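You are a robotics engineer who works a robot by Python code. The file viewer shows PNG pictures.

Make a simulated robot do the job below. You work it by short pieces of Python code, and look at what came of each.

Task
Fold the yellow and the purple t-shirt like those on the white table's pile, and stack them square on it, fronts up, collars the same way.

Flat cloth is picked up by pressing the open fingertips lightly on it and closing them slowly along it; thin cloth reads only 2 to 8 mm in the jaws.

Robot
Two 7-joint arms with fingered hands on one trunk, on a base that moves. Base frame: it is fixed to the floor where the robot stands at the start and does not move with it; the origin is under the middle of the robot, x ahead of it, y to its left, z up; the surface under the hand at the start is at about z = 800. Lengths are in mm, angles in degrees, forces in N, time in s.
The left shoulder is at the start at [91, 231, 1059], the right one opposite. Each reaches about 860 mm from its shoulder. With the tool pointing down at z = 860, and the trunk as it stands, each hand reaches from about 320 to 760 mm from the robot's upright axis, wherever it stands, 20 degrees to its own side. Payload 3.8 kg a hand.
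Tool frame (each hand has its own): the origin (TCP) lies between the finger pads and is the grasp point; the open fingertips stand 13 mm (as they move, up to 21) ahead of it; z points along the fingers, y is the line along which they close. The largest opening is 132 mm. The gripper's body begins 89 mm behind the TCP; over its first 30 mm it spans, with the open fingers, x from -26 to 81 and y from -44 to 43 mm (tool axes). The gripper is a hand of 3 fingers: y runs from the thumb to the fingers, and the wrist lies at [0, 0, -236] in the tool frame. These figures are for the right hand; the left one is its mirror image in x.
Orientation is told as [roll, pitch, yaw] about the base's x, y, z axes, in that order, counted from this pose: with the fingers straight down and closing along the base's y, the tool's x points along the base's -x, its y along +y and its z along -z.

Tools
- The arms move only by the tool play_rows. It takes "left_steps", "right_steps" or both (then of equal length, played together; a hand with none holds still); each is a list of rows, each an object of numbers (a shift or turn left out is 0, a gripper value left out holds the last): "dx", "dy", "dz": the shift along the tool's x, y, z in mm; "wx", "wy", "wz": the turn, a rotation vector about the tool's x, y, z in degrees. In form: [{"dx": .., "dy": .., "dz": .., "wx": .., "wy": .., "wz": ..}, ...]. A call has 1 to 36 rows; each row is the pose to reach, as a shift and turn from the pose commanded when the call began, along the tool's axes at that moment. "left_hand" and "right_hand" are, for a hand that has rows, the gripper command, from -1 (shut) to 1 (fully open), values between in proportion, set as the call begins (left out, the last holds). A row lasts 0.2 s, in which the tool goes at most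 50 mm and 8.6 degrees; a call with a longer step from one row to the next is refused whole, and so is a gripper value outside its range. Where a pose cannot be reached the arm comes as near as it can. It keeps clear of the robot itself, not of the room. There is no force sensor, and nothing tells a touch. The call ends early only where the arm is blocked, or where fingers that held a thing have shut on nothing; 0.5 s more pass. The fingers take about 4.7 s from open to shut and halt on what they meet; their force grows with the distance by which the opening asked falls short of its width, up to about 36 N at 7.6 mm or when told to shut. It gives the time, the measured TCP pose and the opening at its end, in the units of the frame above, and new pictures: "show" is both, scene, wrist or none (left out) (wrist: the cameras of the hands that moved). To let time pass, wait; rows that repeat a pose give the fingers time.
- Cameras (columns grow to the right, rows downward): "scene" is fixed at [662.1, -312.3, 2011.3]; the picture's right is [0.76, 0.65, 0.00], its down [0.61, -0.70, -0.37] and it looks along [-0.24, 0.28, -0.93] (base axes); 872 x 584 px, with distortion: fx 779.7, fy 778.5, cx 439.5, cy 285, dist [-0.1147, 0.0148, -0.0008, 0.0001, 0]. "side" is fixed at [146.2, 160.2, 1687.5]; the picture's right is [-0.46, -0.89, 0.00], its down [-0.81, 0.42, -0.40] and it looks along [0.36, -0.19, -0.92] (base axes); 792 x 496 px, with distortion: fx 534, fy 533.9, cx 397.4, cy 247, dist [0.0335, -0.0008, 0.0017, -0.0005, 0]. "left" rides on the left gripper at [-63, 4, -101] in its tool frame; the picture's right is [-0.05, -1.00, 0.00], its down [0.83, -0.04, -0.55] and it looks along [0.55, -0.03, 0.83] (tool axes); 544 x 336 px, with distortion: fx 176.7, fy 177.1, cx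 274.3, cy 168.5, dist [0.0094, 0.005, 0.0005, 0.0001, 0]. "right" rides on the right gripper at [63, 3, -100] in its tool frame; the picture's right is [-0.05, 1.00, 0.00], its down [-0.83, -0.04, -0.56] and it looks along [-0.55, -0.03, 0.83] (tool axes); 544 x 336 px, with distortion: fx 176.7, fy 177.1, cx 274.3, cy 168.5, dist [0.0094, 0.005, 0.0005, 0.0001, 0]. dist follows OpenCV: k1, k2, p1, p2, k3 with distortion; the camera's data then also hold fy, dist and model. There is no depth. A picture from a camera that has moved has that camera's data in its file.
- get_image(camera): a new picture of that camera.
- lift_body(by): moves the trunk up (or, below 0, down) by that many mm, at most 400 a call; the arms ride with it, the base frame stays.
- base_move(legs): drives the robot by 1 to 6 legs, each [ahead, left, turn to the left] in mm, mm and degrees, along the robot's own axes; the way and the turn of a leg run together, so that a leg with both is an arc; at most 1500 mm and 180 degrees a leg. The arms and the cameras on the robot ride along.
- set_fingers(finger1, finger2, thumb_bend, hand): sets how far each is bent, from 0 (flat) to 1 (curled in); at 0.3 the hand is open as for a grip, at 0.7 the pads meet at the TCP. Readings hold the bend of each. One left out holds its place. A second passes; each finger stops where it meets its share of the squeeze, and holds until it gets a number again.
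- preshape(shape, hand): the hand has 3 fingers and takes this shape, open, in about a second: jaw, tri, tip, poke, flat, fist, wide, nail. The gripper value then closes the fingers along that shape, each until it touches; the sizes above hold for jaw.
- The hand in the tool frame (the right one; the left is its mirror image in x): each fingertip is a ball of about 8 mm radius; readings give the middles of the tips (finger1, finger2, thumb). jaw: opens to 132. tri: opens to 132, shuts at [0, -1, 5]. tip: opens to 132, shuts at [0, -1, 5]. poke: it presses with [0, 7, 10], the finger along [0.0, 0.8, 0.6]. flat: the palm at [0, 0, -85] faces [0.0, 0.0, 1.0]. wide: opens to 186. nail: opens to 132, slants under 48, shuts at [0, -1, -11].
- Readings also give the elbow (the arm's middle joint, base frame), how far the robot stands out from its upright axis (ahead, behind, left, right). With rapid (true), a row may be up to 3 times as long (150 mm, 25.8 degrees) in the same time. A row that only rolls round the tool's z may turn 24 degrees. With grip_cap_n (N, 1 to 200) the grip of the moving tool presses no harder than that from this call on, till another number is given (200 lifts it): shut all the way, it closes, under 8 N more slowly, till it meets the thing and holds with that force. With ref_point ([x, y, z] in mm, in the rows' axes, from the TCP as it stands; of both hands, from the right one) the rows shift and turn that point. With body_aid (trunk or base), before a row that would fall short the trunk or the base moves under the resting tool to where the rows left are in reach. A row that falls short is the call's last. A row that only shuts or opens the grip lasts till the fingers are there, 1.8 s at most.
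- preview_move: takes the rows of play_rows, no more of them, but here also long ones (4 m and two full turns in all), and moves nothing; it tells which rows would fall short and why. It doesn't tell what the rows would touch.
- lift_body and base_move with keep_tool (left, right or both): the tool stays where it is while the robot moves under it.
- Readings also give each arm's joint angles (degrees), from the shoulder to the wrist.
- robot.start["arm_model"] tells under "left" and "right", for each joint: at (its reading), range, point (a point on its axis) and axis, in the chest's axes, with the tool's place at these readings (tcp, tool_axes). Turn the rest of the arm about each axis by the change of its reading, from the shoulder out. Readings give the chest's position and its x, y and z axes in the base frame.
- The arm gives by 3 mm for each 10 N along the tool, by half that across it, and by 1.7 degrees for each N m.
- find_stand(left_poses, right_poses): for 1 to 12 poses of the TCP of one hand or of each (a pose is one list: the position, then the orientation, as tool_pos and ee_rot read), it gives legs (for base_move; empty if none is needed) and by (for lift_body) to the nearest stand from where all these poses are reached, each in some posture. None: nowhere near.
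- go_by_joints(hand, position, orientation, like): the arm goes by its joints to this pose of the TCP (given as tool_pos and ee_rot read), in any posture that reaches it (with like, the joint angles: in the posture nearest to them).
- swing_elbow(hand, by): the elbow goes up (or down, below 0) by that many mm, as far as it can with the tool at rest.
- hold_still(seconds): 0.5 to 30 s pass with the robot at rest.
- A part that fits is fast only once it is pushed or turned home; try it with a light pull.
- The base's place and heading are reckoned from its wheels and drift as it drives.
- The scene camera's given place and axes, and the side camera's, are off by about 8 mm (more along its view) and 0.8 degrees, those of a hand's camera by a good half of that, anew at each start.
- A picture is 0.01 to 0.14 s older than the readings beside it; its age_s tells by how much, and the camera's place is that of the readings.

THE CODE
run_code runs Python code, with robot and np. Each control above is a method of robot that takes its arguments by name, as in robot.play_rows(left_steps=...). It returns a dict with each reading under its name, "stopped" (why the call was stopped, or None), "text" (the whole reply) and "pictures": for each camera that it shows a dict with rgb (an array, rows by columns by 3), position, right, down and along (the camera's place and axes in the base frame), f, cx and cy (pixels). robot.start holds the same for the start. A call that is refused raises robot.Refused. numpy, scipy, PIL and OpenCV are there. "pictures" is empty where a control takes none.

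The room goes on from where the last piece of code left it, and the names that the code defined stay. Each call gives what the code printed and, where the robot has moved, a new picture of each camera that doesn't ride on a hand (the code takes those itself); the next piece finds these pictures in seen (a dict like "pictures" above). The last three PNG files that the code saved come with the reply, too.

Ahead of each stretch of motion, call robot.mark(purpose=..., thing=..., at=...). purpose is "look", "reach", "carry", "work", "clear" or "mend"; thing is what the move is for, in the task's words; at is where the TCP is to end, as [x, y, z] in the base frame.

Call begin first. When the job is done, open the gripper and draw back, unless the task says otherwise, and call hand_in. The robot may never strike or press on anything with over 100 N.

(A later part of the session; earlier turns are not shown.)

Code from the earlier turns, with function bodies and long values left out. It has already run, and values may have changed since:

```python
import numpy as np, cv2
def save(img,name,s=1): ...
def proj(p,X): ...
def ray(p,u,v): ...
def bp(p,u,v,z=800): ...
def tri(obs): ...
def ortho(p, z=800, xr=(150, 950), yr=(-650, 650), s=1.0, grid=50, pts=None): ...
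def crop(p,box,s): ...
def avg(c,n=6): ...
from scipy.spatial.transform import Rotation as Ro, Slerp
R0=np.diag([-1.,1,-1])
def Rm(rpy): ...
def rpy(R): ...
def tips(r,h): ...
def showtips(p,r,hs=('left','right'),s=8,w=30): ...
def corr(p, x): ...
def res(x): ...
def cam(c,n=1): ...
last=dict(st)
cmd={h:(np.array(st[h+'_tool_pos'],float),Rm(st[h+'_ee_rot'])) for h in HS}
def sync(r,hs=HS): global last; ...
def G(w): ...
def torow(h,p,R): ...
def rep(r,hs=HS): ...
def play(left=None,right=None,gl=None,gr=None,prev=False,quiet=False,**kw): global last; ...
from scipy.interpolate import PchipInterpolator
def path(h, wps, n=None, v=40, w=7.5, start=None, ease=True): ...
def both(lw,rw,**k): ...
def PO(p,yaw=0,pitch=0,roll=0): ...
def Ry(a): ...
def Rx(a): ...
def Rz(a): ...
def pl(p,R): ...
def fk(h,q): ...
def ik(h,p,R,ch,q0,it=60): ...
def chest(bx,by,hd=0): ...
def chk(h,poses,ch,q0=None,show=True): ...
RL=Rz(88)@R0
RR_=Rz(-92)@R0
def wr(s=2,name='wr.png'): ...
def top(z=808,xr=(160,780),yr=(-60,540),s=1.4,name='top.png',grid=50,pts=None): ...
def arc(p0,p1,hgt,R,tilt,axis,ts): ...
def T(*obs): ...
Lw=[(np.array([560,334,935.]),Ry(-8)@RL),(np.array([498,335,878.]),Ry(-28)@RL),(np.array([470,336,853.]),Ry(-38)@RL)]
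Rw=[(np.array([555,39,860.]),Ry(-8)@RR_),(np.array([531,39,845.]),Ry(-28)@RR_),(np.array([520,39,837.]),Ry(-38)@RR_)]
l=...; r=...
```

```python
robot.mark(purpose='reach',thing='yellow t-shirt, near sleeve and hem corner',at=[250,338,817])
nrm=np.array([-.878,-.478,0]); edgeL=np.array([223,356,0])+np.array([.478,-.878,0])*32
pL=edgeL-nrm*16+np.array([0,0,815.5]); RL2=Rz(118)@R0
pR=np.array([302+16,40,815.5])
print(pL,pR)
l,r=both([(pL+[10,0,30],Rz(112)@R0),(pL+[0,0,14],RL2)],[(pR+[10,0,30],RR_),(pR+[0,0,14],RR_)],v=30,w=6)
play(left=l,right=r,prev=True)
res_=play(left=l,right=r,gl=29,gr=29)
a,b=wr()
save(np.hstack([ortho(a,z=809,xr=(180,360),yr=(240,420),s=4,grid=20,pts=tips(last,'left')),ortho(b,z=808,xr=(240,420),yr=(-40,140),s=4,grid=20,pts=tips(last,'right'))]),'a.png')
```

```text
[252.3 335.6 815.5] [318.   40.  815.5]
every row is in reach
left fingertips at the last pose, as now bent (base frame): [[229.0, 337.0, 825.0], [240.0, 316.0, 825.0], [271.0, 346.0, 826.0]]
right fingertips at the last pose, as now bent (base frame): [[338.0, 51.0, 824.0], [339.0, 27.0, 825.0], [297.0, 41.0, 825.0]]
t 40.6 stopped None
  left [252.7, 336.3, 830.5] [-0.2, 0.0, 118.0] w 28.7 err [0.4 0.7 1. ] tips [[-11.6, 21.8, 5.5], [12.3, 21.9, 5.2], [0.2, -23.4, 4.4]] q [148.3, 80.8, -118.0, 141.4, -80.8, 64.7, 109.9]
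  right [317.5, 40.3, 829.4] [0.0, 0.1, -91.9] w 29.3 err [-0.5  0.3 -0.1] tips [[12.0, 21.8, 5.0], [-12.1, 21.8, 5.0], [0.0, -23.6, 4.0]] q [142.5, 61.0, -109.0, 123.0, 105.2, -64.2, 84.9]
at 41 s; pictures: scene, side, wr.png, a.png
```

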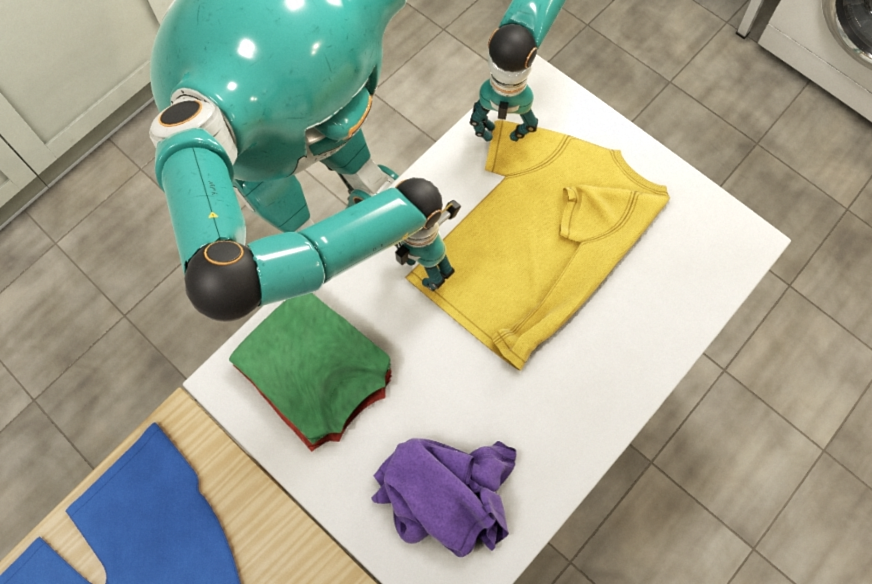

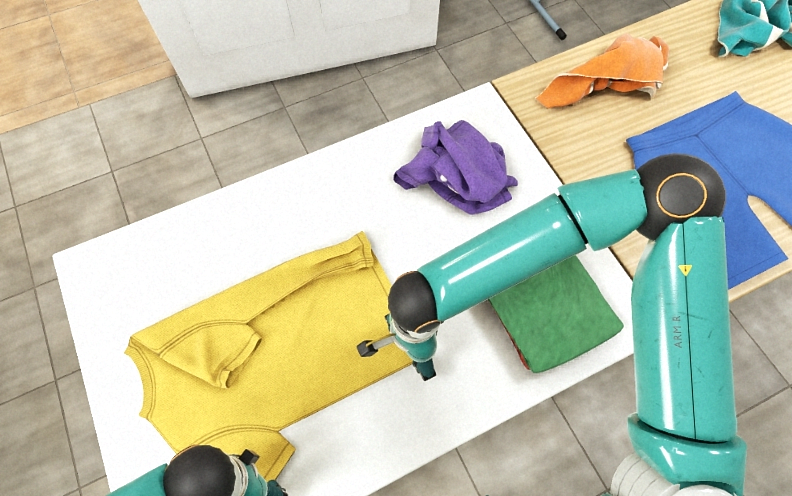

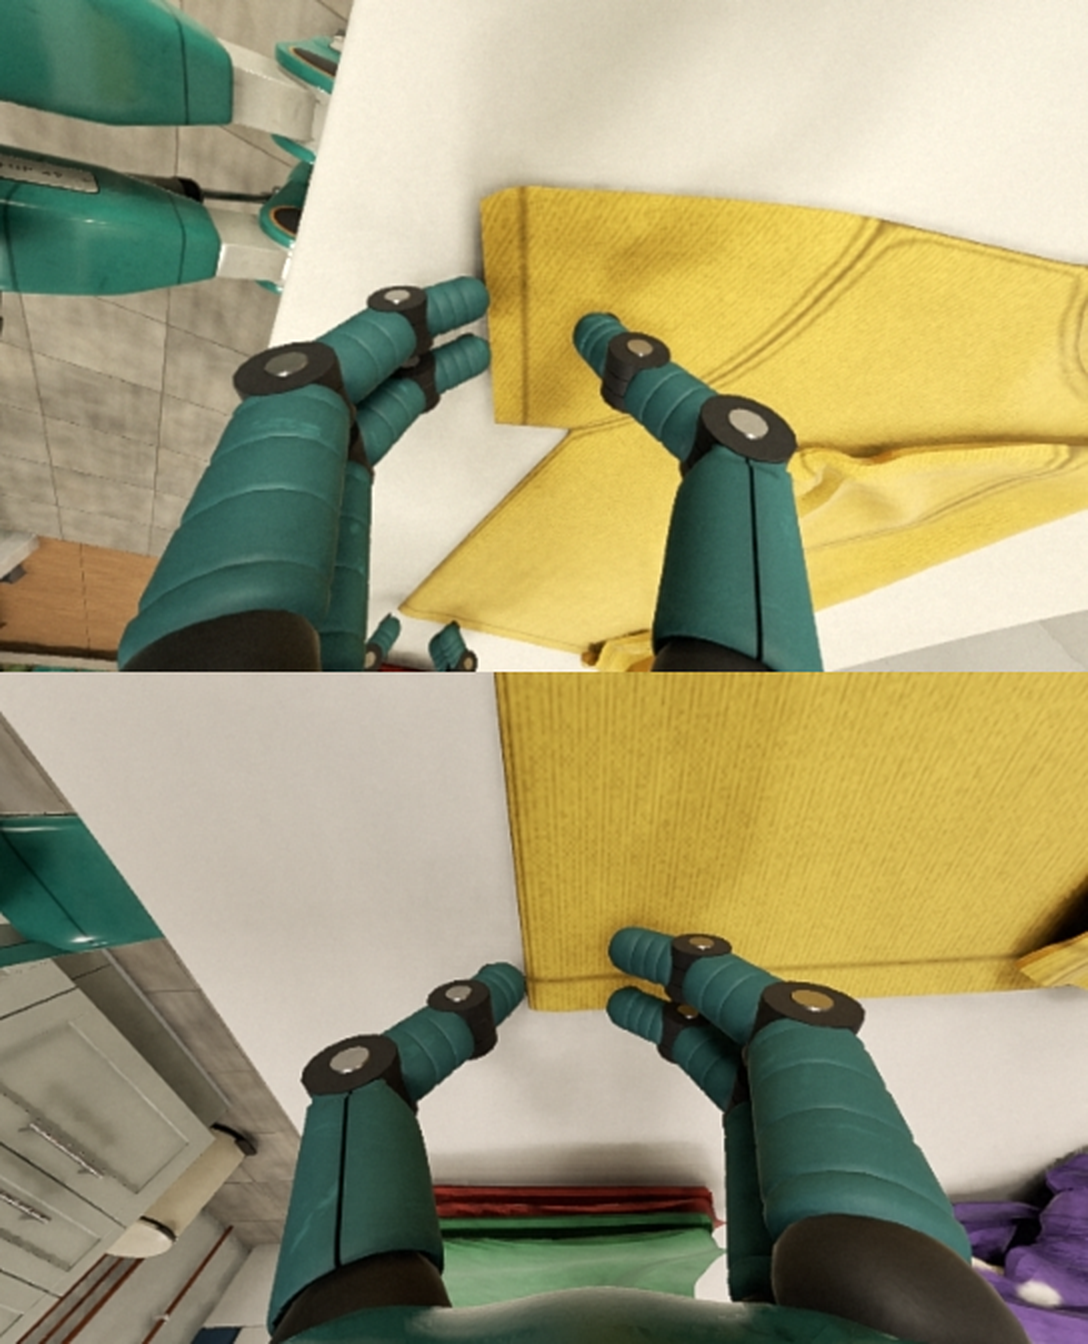

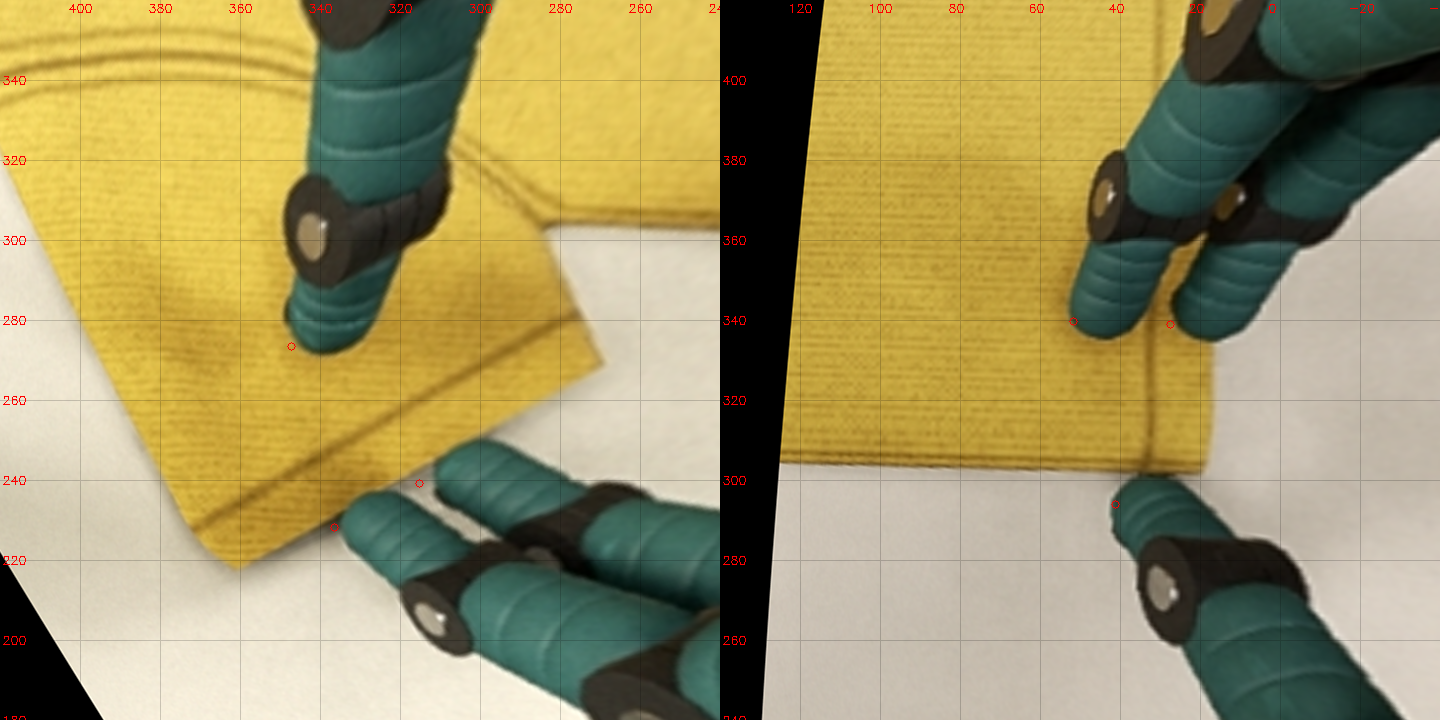

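```python
def pinch_rows(p,R,d,shift,n=7,m=4,dz=0):
    return [(np.array(p,float)+np.array(d,float)*shift*min(1,(i+1)/m)+np.array([0,0,dz*min(1,(i+1)/n)]),R) for i in range(n)]
pL=pL+nrm*4+np.array([-.478,.878,0])*6; pL[2]=815; pR=np.array([318.5,41,815.5])
l,r=both([(pL,RL2)],[(pR,RR_)],v=8)
res_=play(left=l,right=r)
robot.mark(purpose='work',thing='yellow t-shirt, fold near side in',at=[520,335,832])
res_=play(left=pinch_rows(pL,RL2,-nrm,15),right=pinch_rows(pR,RR_,(1,0,0),15),gl=0,gr=0)
a,b=wr()
```

```text
t 41.7 stopped None
  left [246.9, 339.2, 817.3] [-0.2, 0.1, 117.9] w 29.3 err [0.9 0.3 2.3] tips [[-11.6, 21.8, 5.5], [12.3, 21.9, 5.2], [0.2, -23.4, 4.4]] q [147.5, 80.7, -120.2, 142.8, -84.0, 62.7, 111.2]
  right [318.9, 41.3, 816.8] [0.2, 0.1, -92.0] w 29.6 err [0.4 0.3 1.3] tips [[12.0, 21.8, 5.0], [-12.1, 21.8, 5.0], [0.0, -23.6, 4.0]] q [141.0, 60.2, -109.6, 122.9, 103.1, -63.0, 85.9]
t 43.6 stopped None
  left [259.7, 346.1, 817.5] [0.0, 0.2, 117.9] w 0.0 err [0.6 0.  2.5] tips [[-11.6, 3.8, 6.0], [12.2, 5.5, 4.5], [0.4, -8.5, 4.6]] q [146.9, 81.8, -120.2, 140.3, -83.0, 63.3, 107.6]
  right [333.8, 41.6, 817.2] [0.2, 0.1, -91.9] w 0.0 err [0.3 0.6 1.7] tips [[11.1, 3.5, 5.0], [-12.4, 4.3, 6.5], [0.4, -7.0, 5.3]] q [140.2, 59.8, -109.1, 119.7, 104.0, -63.8, 83.0]
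at 44 s; pictures: scene, side, wr.png
```

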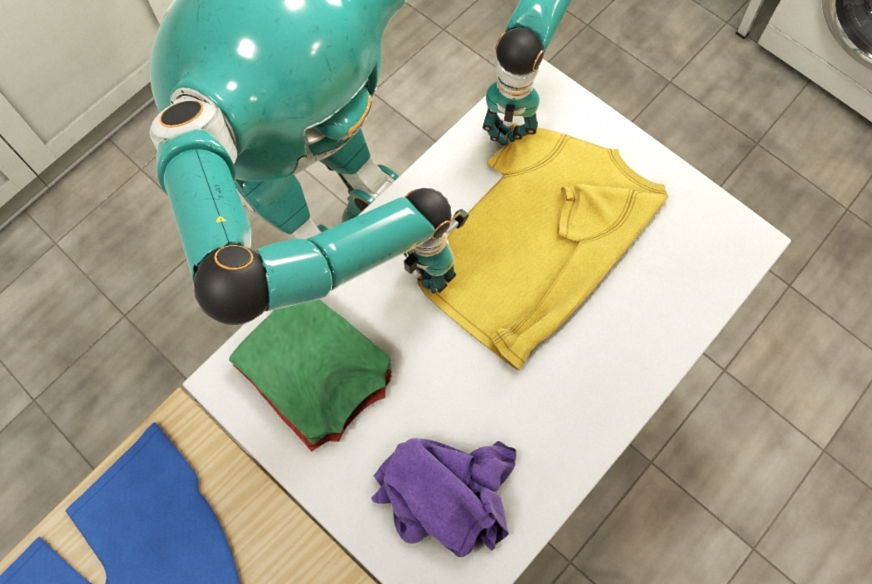

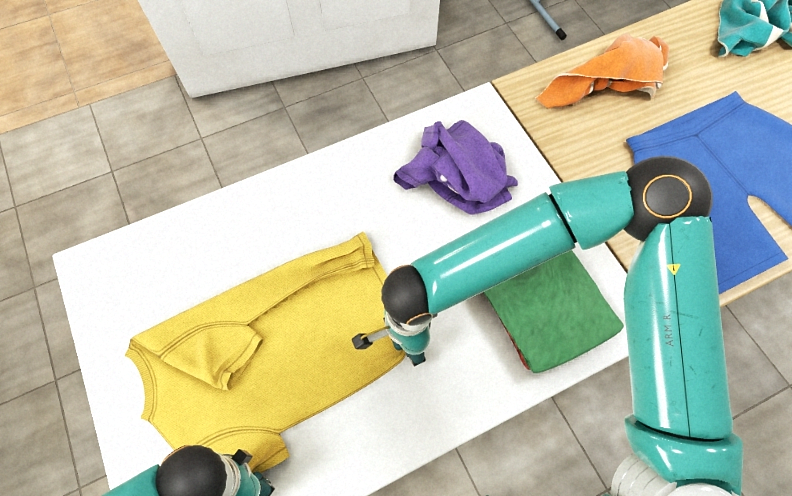

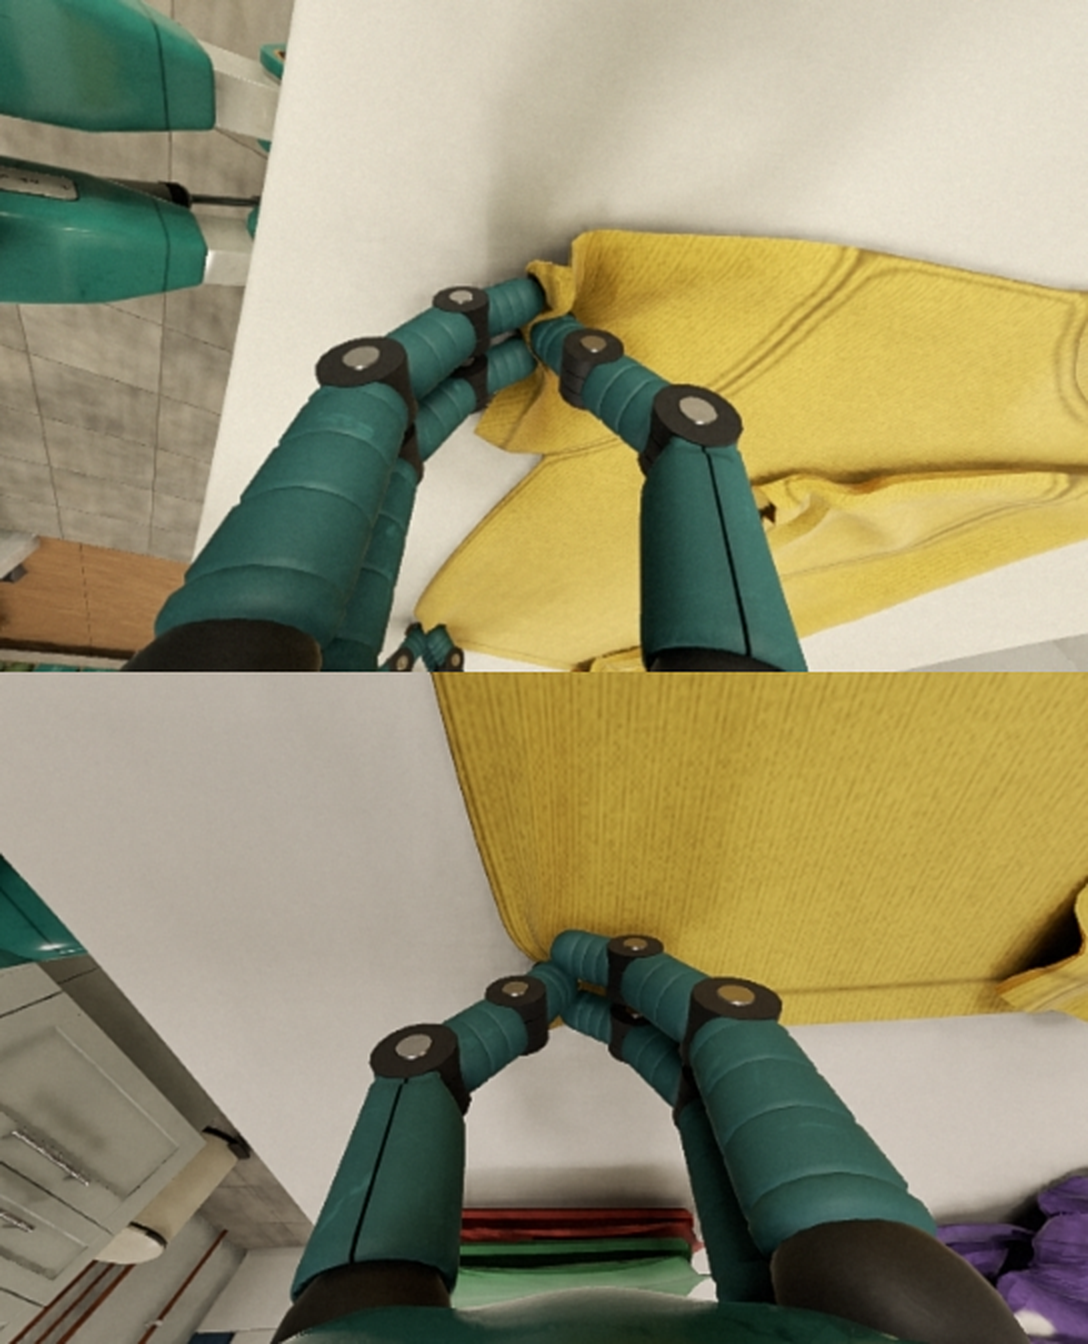

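```python
a,b=cam('left',4),cam('right',4)
save(np.hstack([crop(a,(220,100,320,240),7),crop(b,(230,90,330,230),7)]),'a.png')
p,q=top()
```

```text
at 45 s; pictures: a.png, top.png
```

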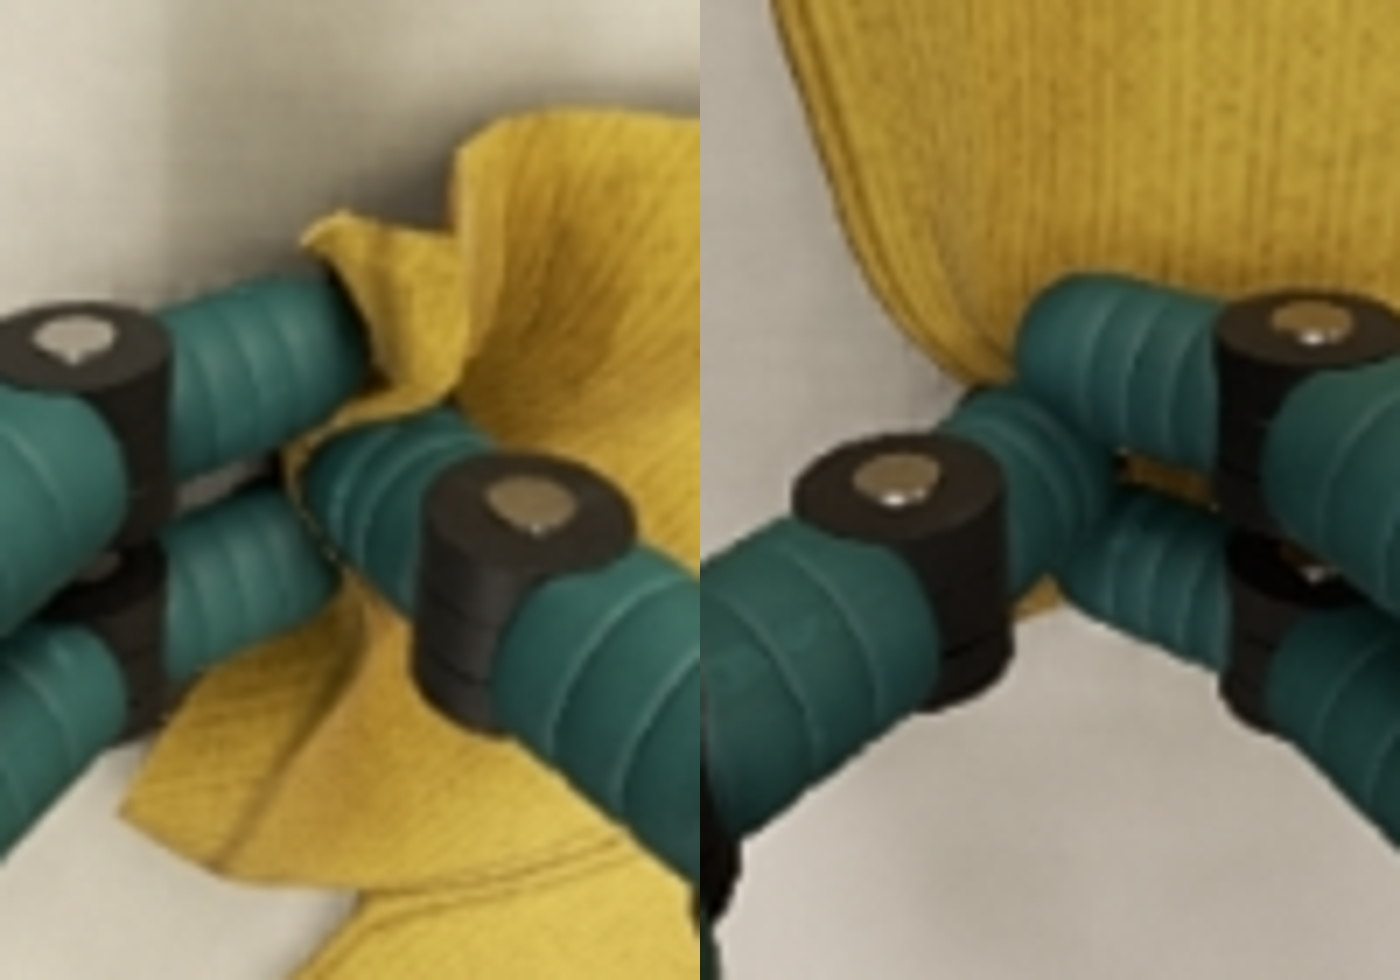

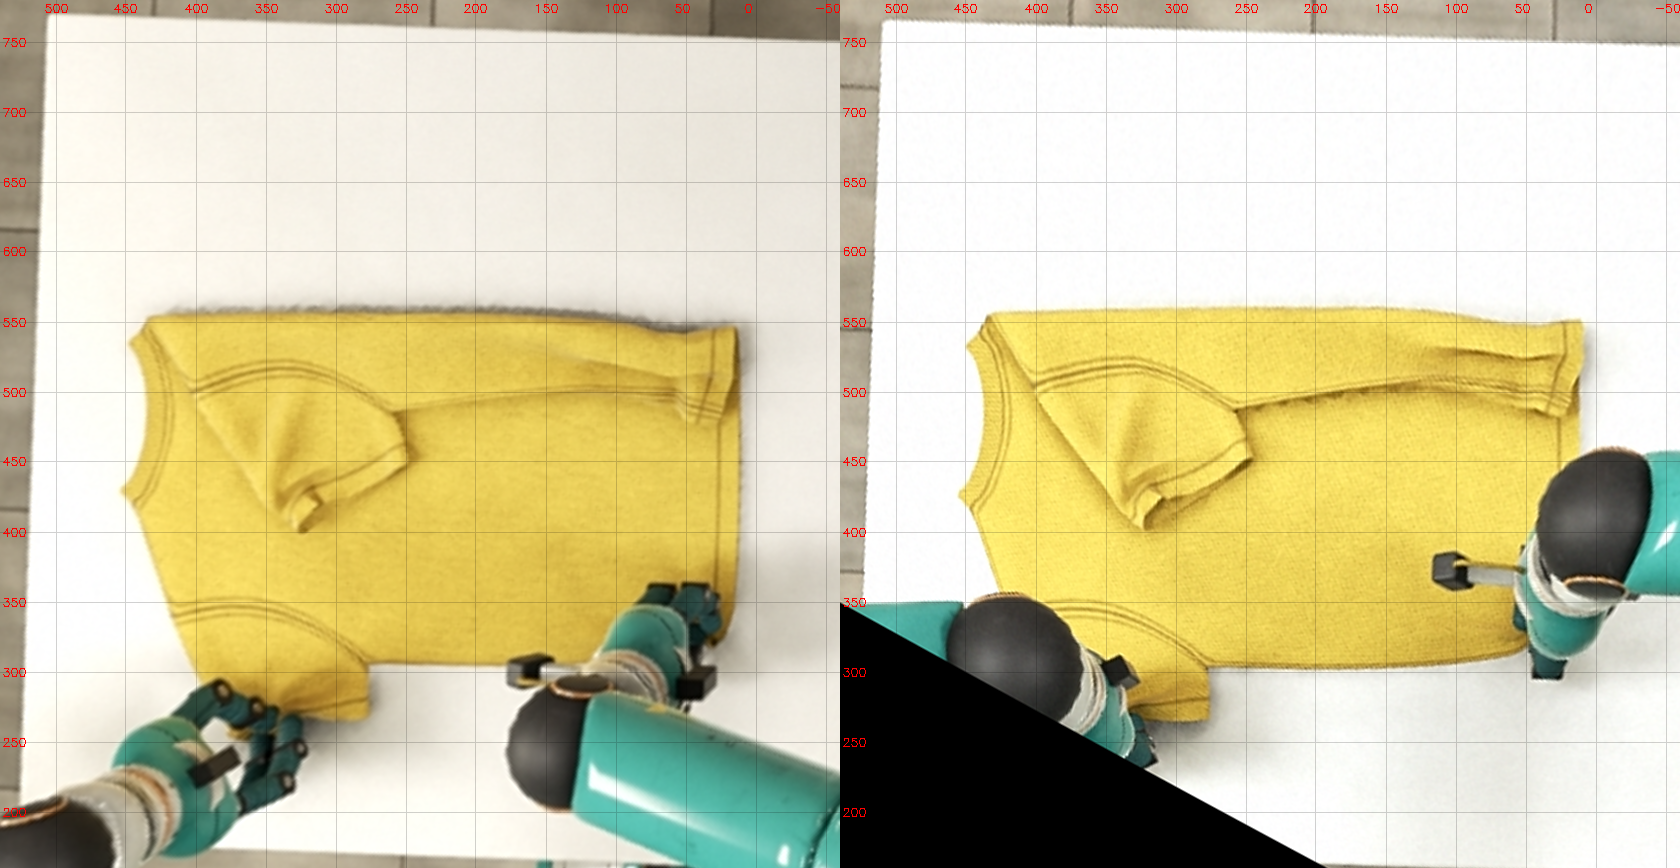

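```python
l,r=both([(np.array([300,344,872.]),Rz(108)@R0)],[(np.array([347,41,842.]),RR_)],v=14)
res_=play(left=l,right=r)
a,b=wr()
```

```text
t 46.8 stopped None
  left [300.2, 344.4, 872.7] [0.0, 0.1, 107.9] w 0.0 err [0.2 0.4 0.7] tips [[-11.6, 3.8, 6.0], [11.8, 3.9, 5.5], [-0.2, -7.5, 4.4]] q [148.8, 82.4, -112.2, 130.9, -72.1, 71.9, 88.2]
  right [346.6, 40.8, 842.3] [0.0, 0.1, -91.9] w 0.0 err [-0.4 -0.2  0.3] tips [[11.8, 2.0, 4.4], [-11.8, 3.9, 4.8], [0.2, -4.4, 4.2]] q [142.3, 60.5, -108.0, 116.7, 108.2, -66.6, 78.9]
at 47 s; pictures: scene, side, wr.png
```

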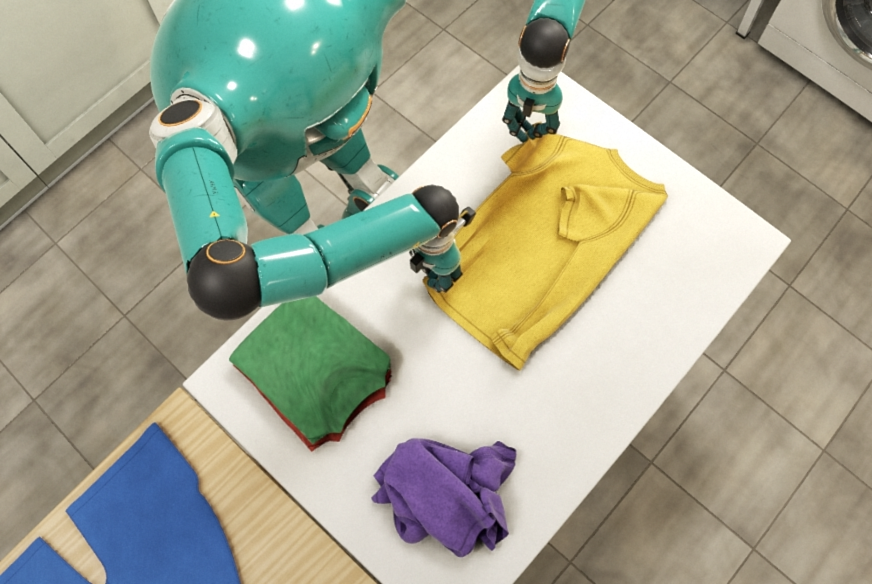

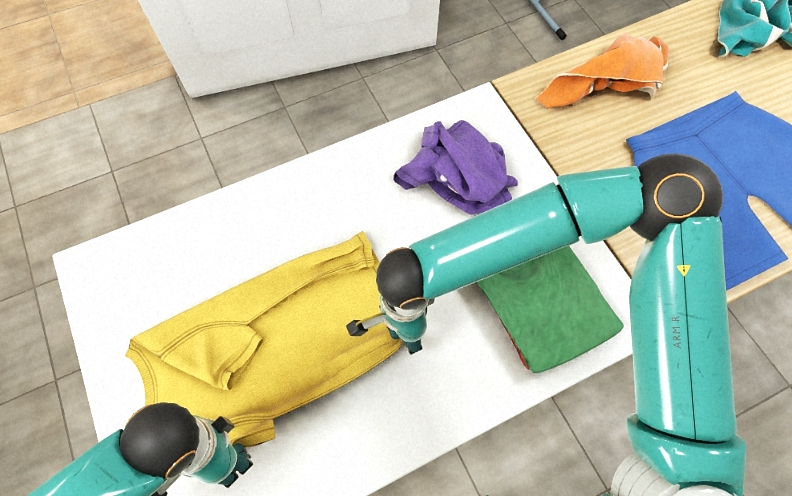

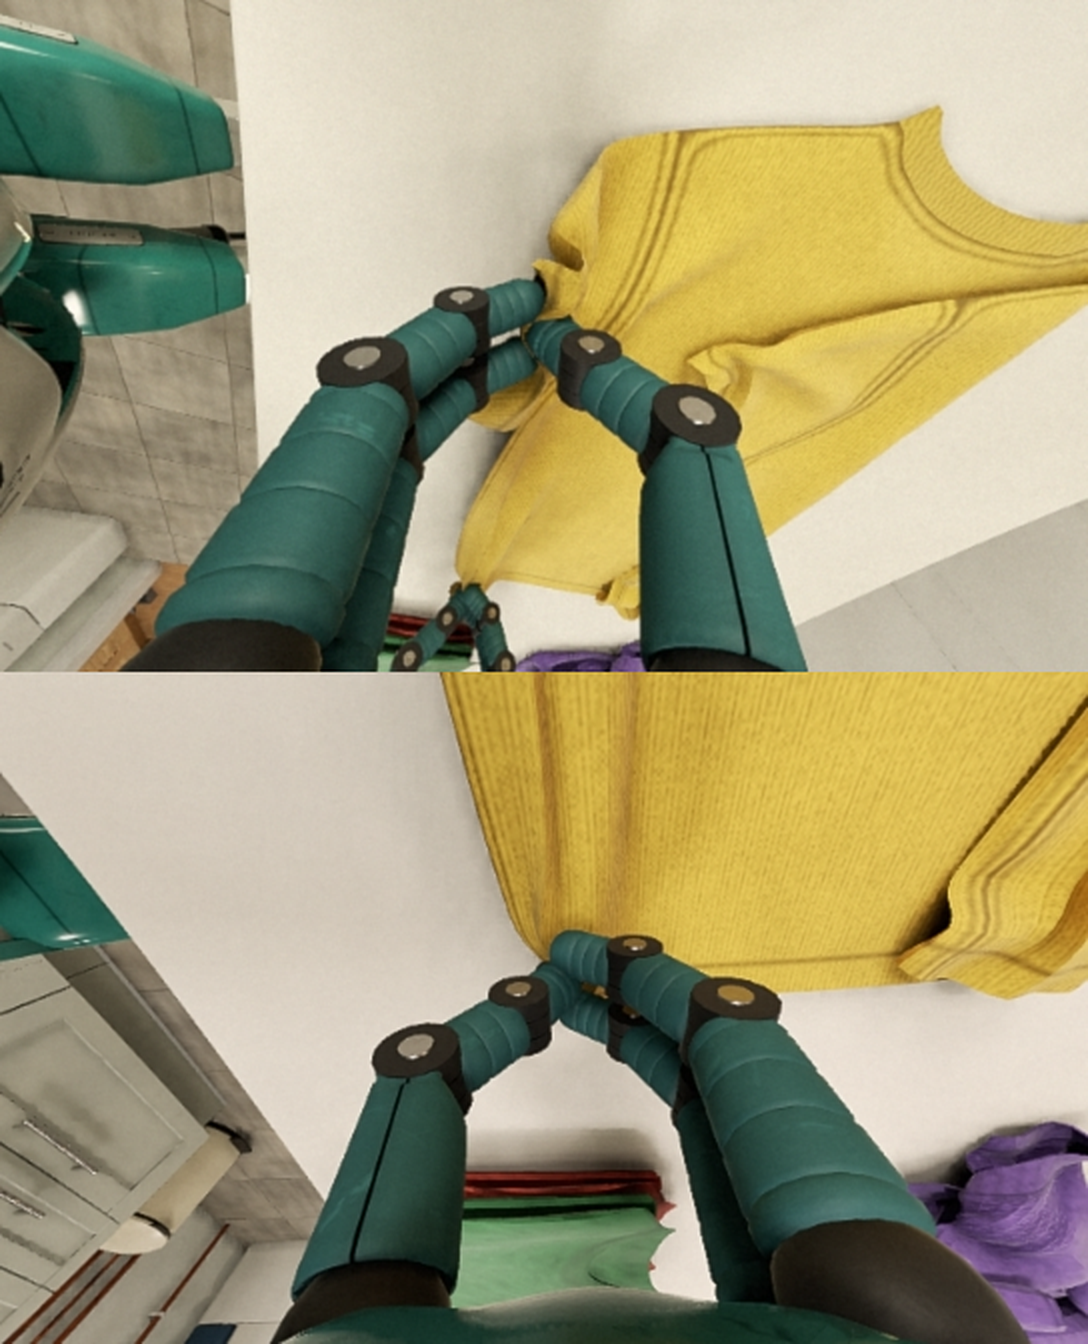

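```python
Lw=[(np.array([372,343,936.]),Rz(92)@R0),(np.array([398,342,932.]),Ry(3)@Rz(86)@R0),(np.array([445,341,888.]),Ry(12)@Rz(76)@R0),(np.array([480,340,858.]),Ry(18)@Rz(69)@R0)]
Rw=[(np.array([368,41,862.]),Ry(3)@RR_),(np.array([381,41,862.]),Ry(10)@RR_),(np.array([397,41,849.]),Ry(22)@RR_),(np.array([408,41,840.]),Ry(30)@RR_)]
def sync_path(Lw,Rw,ns,ease=False):
    # both hands pass their waypoints at the same rows; ns rows per segment
    out=[]
    for h,W in (('left',Lw),('right',Rw)):
        if W is None: out.append(None); continue
        W=[cmd[h]]+list(W); s=np.r_[0,np.cumsum(ns)]
        f=PchipInterpolator(s,np.array([w[0] for w in W],float)); sl=Slerp(s,Ro.from_matrix(np.array([w[1] for w in W])))
        out.append([(np.array(f(t)),sl(t).as_matrix()) for t in range(1,s[-1]+1)])
    return out
l,r=sync_path(Lw,Rw,[5,2,4,3])
play(left=l,right=r,prev=True)
res_=play(left=l,right=r)
a,b=wr(); p,q=top()
```

```text
every row is in reach
left fingertips at the last pose, as now bent (base frame): [[479.0, 353.0, 853.0], [471.0, 331.0, 857.0], [485.0, 338.0, 853.0]]
right fingertips at the last pose, as now bent (base frame): [[408.0, 53.0, 834.0], [409.0, 29.0, 834.0], [403.0, 41.0, 839.0]]
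t 50.2 stopped None
  left [479.7, 340.2, 859.0] [16.8, 6.4, 69.8] w 0.0 err [-0.3  0.2  1. ] tips [[-11.5, 3.4, 5.4], [11.8, 3.9, 5.5], [0.3, -6.9, 3.1]] q [129.8, 52.4, -104.3, 63.1, -56.0, 93.9, 11.7]
  right [407.8, 41.6, 840.0] [-29.8, -1.1, -91.7] w 0.0 err [-0.2  0.6 -0. ] tips [[11.8, 2.0, 4.4], [-11.8, 3.9, 4.8], [-0.4, -2.8, 2.8]] q [128.7, 43.9, -103.4, 68.4, 133.3, -95.2, 46.7]
at 50 s; pictures: scene, side, wr.png, top.png
```

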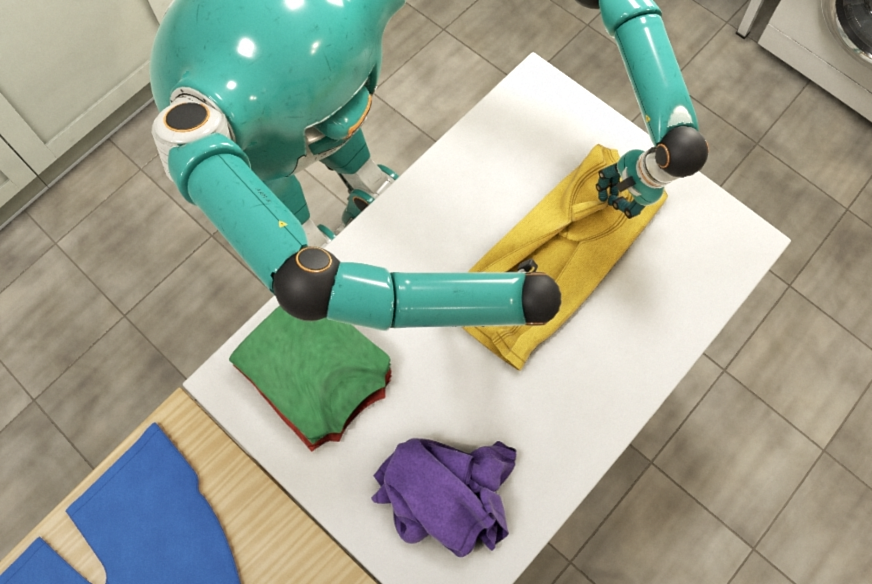

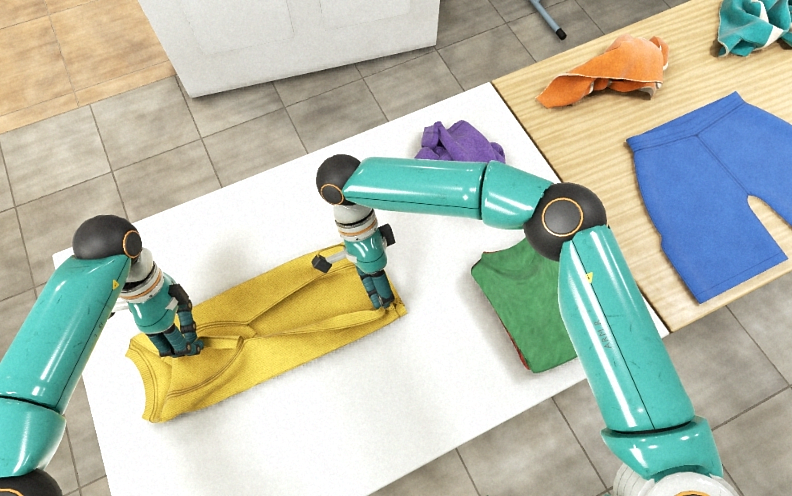

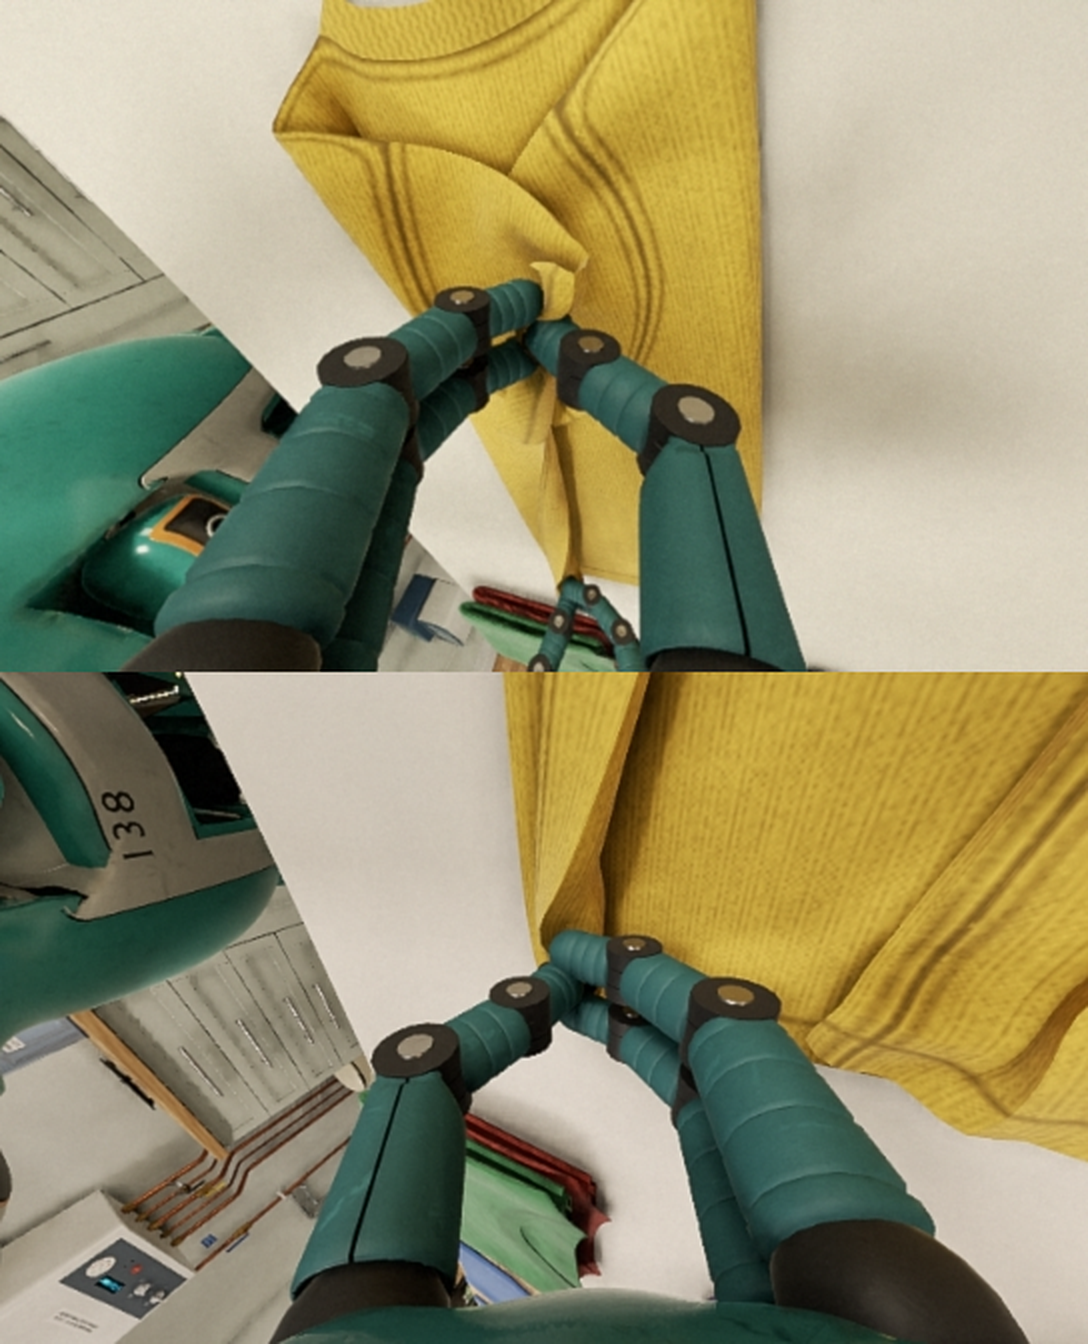

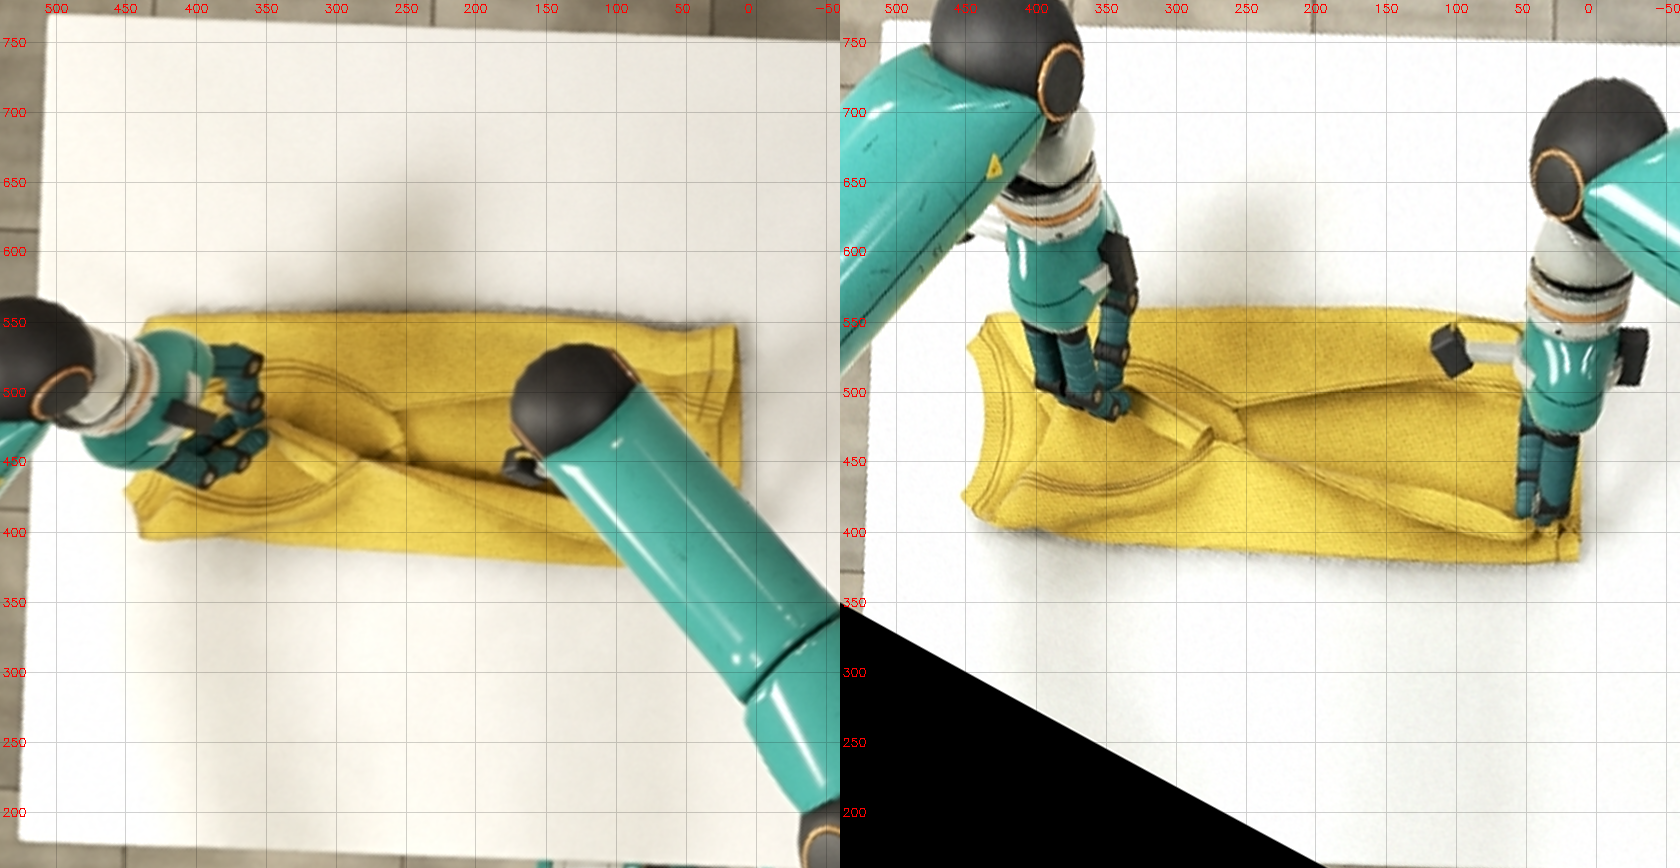

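```python
RLe=Ry(20)@Rz(66)@R0; RRe=Ry(32)@RR_
l,r=both([(np.array([486,350,838.]),RLe)],[(np.array([421,41,829.]),RRe)],v=10,w=4)
res_=play(left=l,right=r,quiet=True)
robot.mark(purpose='clear',thing='yellow t-shirt, near flap',at=[545,345,860])
l,r=sync_path([(np.array([486,350,838.]),Ry(8)@Rz(66)@R0)],[(np.array([420,41,830.]),Ry(10)@RR_)],[6])
res_=play(left=l,right=r,gl=32,gr=36)
a,b=wr(); p,q=top()
```

```text
t 53.1 stopped None
  left [486.1, 350.5, 839.6] [7.4, 3.1, 66.3] w 31.9 err [0.1 0.5 1.6] tips [[-11.0, 24.0, 4.8], [12.0, 24.6, 4.9], [-0.2, -25.8, 3.4]] q [130.7, 58.9, -105.6, 76.1, -62.7, 81.6, 14.2]
  right [420.1, 41.1, 829.4] [-9.9, -0.5, -92.0] w 36.5 err [ 0.1  0.1 -0.6] tips [[11.7, 25.8, 5.4], [-11.6, 26.7, 4.7], [0.1, -27.8, 3.6]] q [135.0, 51.6, -107.1, 88.8, 120.4, -75.5, 57.5]
at 53 s; pictures: scene, side, wr.png, top.png
```

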